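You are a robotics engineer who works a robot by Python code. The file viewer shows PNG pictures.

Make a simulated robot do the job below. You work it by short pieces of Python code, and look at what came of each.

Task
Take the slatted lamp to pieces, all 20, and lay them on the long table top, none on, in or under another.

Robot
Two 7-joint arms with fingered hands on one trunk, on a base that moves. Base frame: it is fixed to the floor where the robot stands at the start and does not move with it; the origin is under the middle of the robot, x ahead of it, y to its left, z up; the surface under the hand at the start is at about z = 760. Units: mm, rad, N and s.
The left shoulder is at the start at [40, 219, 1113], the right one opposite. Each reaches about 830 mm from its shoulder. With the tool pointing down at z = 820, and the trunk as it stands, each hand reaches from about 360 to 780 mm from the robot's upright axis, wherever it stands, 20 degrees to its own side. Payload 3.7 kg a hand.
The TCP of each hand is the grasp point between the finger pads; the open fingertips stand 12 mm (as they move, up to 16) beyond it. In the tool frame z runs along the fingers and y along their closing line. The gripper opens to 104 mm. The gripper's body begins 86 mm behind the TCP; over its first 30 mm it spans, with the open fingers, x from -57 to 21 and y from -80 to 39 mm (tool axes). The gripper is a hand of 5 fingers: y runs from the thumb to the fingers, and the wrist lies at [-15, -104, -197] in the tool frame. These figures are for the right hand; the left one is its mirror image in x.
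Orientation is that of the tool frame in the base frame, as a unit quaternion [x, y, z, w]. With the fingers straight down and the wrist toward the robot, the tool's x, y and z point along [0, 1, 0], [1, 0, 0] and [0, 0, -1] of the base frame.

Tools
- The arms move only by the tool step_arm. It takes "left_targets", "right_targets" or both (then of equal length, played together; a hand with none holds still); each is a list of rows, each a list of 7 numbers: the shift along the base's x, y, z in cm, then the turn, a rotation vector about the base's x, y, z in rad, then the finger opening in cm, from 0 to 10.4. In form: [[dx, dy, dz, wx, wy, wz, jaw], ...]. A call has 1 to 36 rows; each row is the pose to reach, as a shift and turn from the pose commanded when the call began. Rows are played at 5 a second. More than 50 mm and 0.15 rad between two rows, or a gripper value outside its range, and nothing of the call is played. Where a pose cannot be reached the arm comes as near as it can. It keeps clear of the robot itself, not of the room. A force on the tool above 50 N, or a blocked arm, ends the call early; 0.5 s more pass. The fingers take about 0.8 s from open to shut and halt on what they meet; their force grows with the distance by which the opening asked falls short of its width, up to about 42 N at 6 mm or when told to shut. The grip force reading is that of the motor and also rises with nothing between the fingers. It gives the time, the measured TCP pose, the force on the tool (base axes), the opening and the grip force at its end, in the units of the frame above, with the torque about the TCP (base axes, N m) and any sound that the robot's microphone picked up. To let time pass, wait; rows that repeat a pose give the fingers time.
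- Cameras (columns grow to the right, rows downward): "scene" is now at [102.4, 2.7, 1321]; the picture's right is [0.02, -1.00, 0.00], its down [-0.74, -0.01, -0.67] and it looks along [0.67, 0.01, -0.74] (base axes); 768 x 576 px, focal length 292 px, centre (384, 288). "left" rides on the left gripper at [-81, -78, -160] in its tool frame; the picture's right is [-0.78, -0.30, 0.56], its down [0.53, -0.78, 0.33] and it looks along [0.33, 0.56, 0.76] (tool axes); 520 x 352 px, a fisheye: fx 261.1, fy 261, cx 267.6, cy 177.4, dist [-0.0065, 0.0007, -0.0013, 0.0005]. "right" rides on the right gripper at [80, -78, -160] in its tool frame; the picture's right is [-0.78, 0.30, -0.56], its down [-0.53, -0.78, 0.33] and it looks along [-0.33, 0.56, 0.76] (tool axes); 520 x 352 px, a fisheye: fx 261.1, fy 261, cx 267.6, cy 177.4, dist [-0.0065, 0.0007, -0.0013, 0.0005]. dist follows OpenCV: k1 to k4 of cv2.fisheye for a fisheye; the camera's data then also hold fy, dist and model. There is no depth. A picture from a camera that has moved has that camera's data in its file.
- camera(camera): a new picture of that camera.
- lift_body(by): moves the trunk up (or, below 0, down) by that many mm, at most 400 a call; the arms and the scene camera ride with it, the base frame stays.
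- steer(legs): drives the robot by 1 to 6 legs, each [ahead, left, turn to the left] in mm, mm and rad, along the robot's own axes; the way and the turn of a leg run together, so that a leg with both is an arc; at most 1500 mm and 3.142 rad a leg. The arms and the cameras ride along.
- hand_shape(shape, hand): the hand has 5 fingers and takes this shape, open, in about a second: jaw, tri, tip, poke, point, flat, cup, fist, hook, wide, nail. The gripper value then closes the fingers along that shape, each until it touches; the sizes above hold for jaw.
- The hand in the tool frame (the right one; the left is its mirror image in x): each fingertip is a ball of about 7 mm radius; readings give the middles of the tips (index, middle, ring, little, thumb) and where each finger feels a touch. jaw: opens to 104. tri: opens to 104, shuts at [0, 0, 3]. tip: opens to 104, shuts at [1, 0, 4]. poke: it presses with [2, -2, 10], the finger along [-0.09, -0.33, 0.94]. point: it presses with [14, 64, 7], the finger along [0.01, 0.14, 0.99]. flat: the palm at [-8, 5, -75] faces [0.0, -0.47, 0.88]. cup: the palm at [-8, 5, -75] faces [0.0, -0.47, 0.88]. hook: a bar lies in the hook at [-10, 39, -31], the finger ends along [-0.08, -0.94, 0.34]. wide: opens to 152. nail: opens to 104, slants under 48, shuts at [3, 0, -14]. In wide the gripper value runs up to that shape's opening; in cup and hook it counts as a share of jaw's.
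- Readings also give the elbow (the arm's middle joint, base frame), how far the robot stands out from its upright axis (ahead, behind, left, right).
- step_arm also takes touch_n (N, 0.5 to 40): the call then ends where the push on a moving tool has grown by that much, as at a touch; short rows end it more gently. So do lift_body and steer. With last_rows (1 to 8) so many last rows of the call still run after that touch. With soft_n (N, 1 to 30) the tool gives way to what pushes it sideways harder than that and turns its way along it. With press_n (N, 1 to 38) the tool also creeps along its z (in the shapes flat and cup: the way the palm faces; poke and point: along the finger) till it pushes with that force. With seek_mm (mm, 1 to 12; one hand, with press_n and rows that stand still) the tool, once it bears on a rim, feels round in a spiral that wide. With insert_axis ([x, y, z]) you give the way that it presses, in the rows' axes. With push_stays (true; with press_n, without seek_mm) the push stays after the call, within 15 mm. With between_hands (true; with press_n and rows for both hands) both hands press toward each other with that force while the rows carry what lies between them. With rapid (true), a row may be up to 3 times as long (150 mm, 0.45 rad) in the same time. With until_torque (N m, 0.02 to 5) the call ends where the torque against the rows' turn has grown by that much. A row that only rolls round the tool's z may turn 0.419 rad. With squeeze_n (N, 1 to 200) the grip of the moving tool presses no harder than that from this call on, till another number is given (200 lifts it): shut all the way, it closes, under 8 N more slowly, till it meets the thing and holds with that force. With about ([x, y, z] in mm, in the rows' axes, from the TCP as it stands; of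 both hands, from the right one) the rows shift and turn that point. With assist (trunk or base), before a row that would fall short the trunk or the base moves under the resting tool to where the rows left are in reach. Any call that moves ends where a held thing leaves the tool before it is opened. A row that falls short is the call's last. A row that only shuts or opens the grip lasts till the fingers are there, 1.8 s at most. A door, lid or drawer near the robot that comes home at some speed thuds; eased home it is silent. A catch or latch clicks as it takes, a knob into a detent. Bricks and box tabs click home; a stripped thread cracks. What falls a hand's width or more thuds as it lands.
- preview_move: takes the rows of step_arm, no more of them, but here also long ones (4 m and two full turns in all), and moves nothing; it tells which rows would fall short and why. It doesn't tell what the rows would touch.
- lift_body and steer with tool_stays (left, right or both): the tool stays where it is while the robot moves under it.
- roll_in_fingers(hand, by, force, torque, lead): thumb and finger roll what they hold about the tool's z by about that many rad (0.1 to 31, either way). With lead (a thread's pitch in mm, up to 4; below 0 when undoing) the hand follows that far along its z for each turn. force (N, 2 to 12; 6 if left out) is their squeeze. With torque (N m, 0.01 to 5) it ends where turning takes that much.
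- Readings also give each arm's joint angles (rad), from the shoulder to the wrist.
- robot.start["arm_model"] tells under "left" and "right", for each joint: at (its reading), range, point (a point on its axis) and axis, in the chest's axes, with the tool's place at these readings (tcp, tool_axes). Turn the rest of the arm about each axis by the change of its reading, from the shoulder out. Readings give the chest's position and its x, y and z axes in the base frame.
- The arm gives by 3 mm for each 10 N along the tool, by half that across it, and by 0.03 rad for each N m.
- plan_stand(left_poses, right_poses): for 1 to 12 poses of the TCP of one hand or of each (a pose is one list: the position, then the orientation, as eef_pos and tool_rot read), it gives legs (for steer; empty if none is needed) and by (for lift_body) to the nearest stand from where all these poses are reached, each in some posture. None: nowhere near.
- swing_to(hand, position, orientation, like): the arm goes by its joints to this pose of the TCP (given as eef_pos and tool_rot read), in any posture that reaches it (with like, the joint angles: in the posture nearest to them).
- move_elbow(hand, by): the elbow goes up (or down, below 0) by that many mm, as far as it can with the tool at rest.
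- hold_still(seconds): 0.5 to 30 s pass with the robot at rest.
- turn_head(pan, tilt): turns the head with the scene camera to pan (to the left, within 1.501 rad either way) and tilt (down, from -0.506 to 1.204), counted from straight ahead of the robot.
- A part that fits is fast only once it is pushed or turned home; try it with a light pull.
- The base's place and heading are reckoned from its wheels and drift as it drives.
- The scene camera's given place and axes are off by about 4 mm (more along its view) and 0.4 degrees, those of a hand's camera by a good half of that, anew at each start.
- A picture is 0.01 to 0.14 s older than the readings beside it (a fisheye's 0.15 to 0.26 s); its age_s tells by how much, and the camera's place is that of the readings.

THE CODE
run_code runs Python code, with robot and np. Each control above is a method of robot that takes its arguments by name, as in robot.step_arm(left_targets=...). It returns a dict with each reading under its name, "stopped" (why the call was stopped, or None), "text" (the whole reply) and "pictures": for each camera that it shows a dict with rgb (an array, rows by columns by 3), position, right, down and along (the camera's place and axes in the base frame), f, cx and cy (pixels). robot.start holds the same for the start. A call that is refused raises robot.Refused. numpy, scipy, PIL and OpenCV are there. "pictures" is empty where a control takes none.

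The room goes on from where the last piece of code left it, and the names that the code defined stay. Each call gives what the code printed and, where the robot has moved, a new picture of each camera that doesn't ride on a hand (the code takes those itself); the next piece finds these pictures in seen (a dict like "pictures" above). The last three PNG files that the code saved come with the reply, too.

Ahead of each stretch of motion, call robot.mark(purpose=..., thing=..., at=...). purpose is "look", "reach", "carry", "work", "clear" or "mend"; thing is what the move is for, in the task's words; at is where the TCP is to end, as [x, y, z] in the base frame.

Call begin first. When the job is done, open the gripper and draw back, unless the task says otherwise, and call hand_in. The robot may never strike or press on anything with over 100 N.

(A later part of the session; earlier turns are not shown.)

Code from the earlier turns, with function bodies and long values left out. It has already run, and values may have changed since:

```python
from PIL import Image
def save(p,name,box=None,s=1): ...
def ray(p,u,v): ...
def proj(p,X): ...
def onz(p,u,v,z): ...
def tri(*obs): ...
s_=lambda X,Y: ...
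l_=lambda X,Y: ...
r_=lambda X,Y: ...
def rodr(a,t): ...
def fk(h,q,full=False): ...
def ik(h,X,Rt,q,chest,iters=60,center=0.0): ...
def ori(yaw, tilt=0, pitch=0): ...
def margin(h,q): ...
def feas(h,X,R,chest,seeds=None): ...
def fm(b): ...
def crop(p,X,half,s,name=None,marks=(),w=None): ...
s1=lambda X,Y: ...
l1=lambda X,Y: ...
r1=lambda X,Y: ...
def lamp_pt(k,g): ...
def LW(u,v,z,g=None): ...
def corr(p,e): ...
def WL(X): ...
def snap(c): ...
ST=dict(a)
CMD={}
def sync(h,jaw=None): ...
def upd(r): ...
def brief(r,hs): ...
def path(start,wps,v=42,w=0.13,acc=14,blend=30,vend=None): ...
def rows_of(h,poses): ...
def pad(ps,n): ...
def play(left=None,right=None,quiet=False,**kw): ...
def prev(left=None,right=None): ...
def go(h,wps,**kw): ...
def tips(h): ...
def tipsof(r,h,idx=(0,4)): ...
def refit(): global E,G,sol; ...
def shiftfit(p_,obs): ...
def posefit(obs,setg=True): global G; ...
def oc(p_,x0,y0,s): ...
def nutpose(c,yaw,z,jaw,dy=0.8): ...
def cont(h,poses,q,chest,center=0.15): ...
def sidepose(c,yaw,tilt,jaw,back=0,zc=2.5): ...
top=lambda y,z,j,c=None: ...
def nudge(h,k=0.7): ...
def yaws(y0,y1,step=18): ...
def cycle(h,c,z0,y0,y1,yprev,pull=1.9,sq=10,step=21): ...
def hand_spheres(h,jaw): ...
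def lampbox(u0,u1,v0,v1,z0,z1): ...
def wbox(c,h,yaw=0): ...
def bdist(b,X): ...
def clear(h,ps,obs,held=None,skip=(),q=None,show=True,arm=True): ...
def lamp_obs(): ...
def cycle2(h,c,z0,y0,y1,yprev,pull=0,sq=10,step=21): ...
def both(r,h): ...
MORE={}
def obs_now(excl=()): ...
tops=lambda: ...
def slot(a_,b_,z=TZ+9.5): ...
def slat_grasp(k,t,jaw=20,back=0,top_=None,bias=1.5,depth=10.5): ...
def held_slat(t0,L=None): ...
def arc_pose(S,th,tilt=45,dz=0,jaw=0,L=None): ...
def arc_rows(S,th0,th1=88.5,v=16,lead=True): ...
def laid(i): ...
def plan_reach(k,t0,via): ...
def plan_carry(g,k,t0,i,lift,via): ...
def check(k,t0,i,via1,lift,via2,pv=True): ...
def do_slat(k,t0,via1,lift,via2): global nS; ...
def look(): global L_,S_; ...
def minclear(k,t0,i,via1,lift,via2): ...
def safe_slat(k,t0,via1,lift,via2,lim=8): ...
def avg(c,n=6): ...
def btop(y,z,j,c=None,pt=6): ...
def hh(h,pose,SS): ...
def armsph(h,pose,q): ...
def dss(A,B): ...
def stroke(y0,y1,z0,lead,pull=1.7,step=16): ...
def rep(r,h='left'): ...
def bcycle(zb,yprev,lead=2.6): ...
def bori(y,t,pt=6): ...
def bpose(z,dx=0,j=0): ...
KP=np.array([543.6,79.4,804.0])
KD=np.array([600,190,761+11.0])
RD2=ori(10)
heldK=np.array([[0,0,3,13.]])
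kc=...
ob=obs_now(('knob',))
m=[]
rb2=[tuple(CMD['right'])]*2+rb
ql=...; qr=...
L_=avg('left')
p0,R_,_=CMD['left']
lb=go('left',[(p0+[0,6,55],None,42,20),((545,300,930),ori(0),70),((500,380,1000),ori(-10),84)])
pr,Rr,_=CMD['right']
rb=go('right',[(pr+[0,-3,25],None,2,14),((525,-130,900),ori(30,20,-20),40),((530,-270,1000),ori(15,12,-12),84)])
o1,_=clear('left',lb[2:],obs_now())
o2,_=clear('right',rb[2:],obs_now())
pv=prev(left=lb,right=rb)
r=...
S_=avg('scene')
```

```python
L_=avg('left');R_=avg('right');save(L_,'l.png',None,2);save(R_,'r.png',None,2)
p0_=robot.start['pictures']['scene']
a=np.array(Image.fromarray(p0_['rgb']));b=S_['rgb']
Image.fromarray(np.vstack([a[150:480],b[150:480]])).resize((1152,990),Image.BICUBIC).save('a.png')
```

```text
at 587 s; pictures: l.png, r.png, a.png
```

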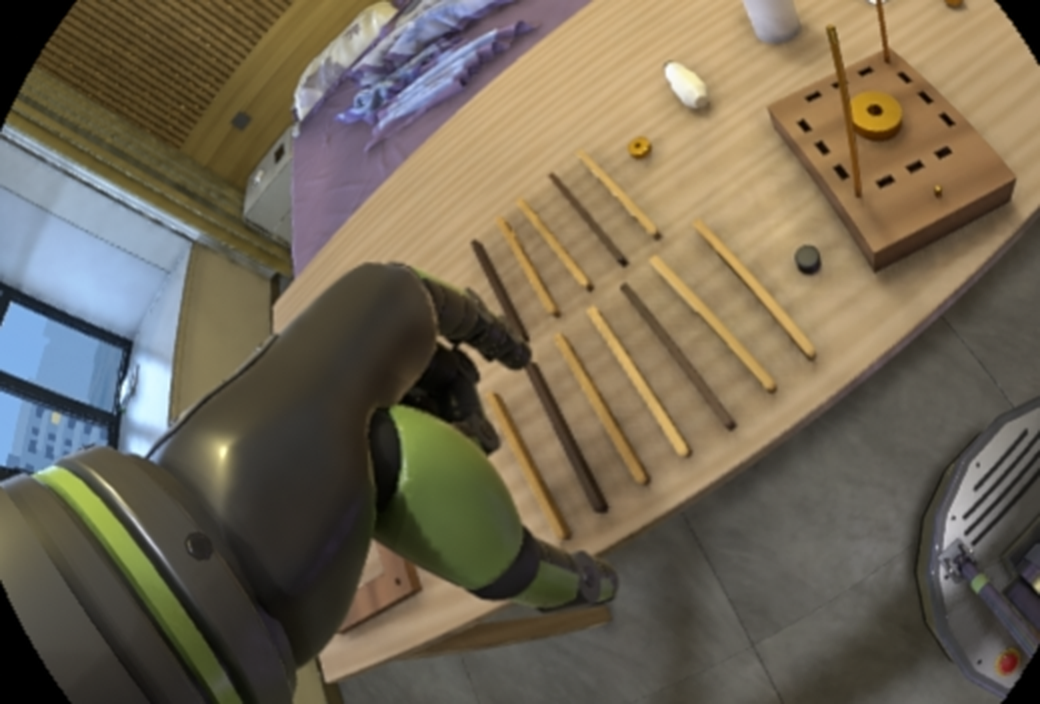

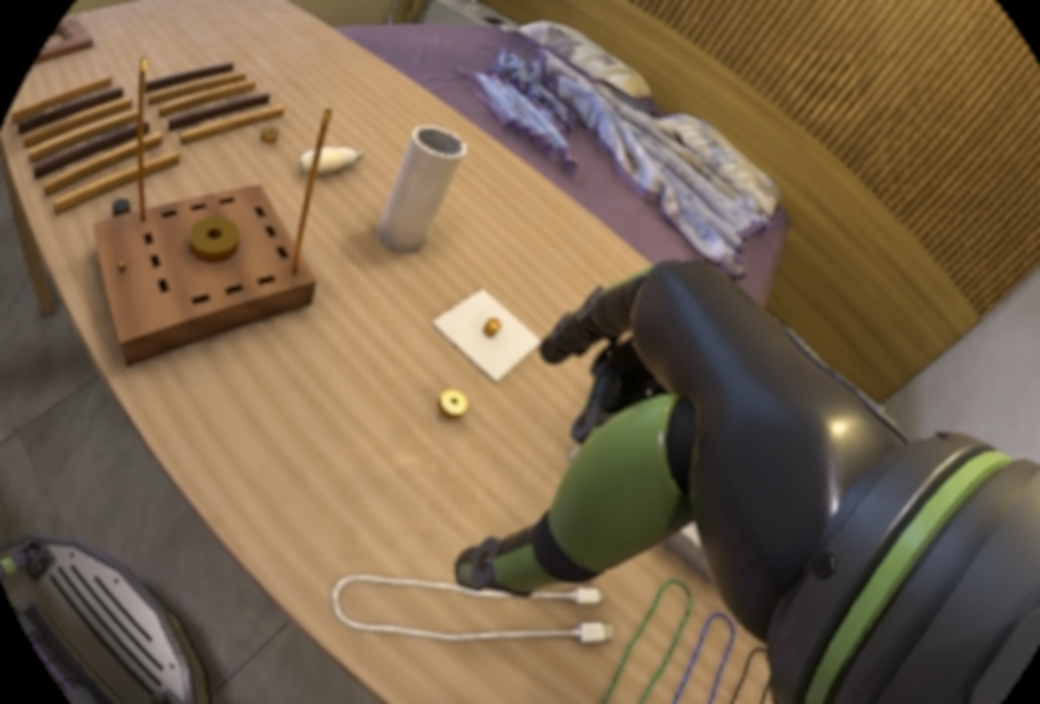

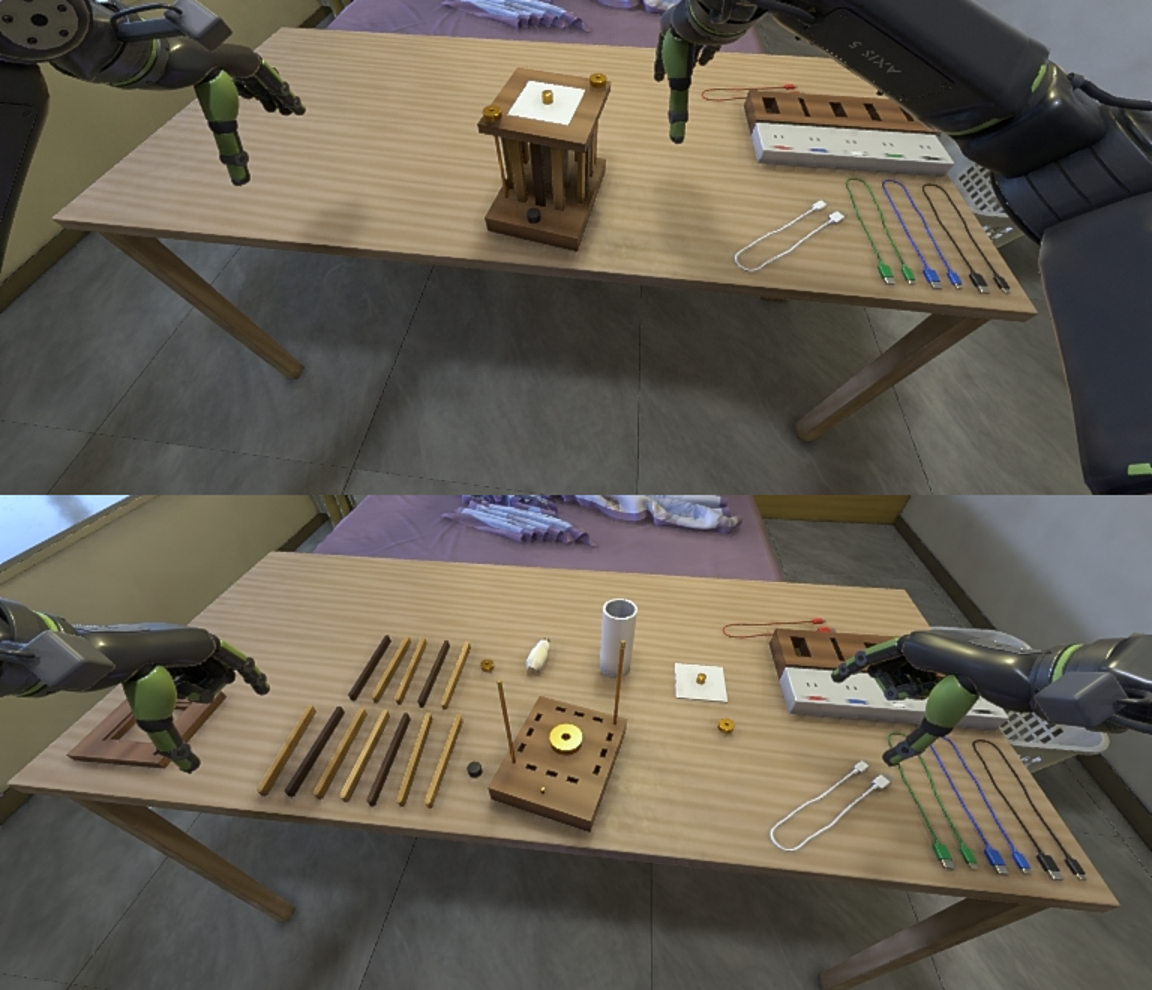

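Request:
hand_in()

```text
Handed in.
```

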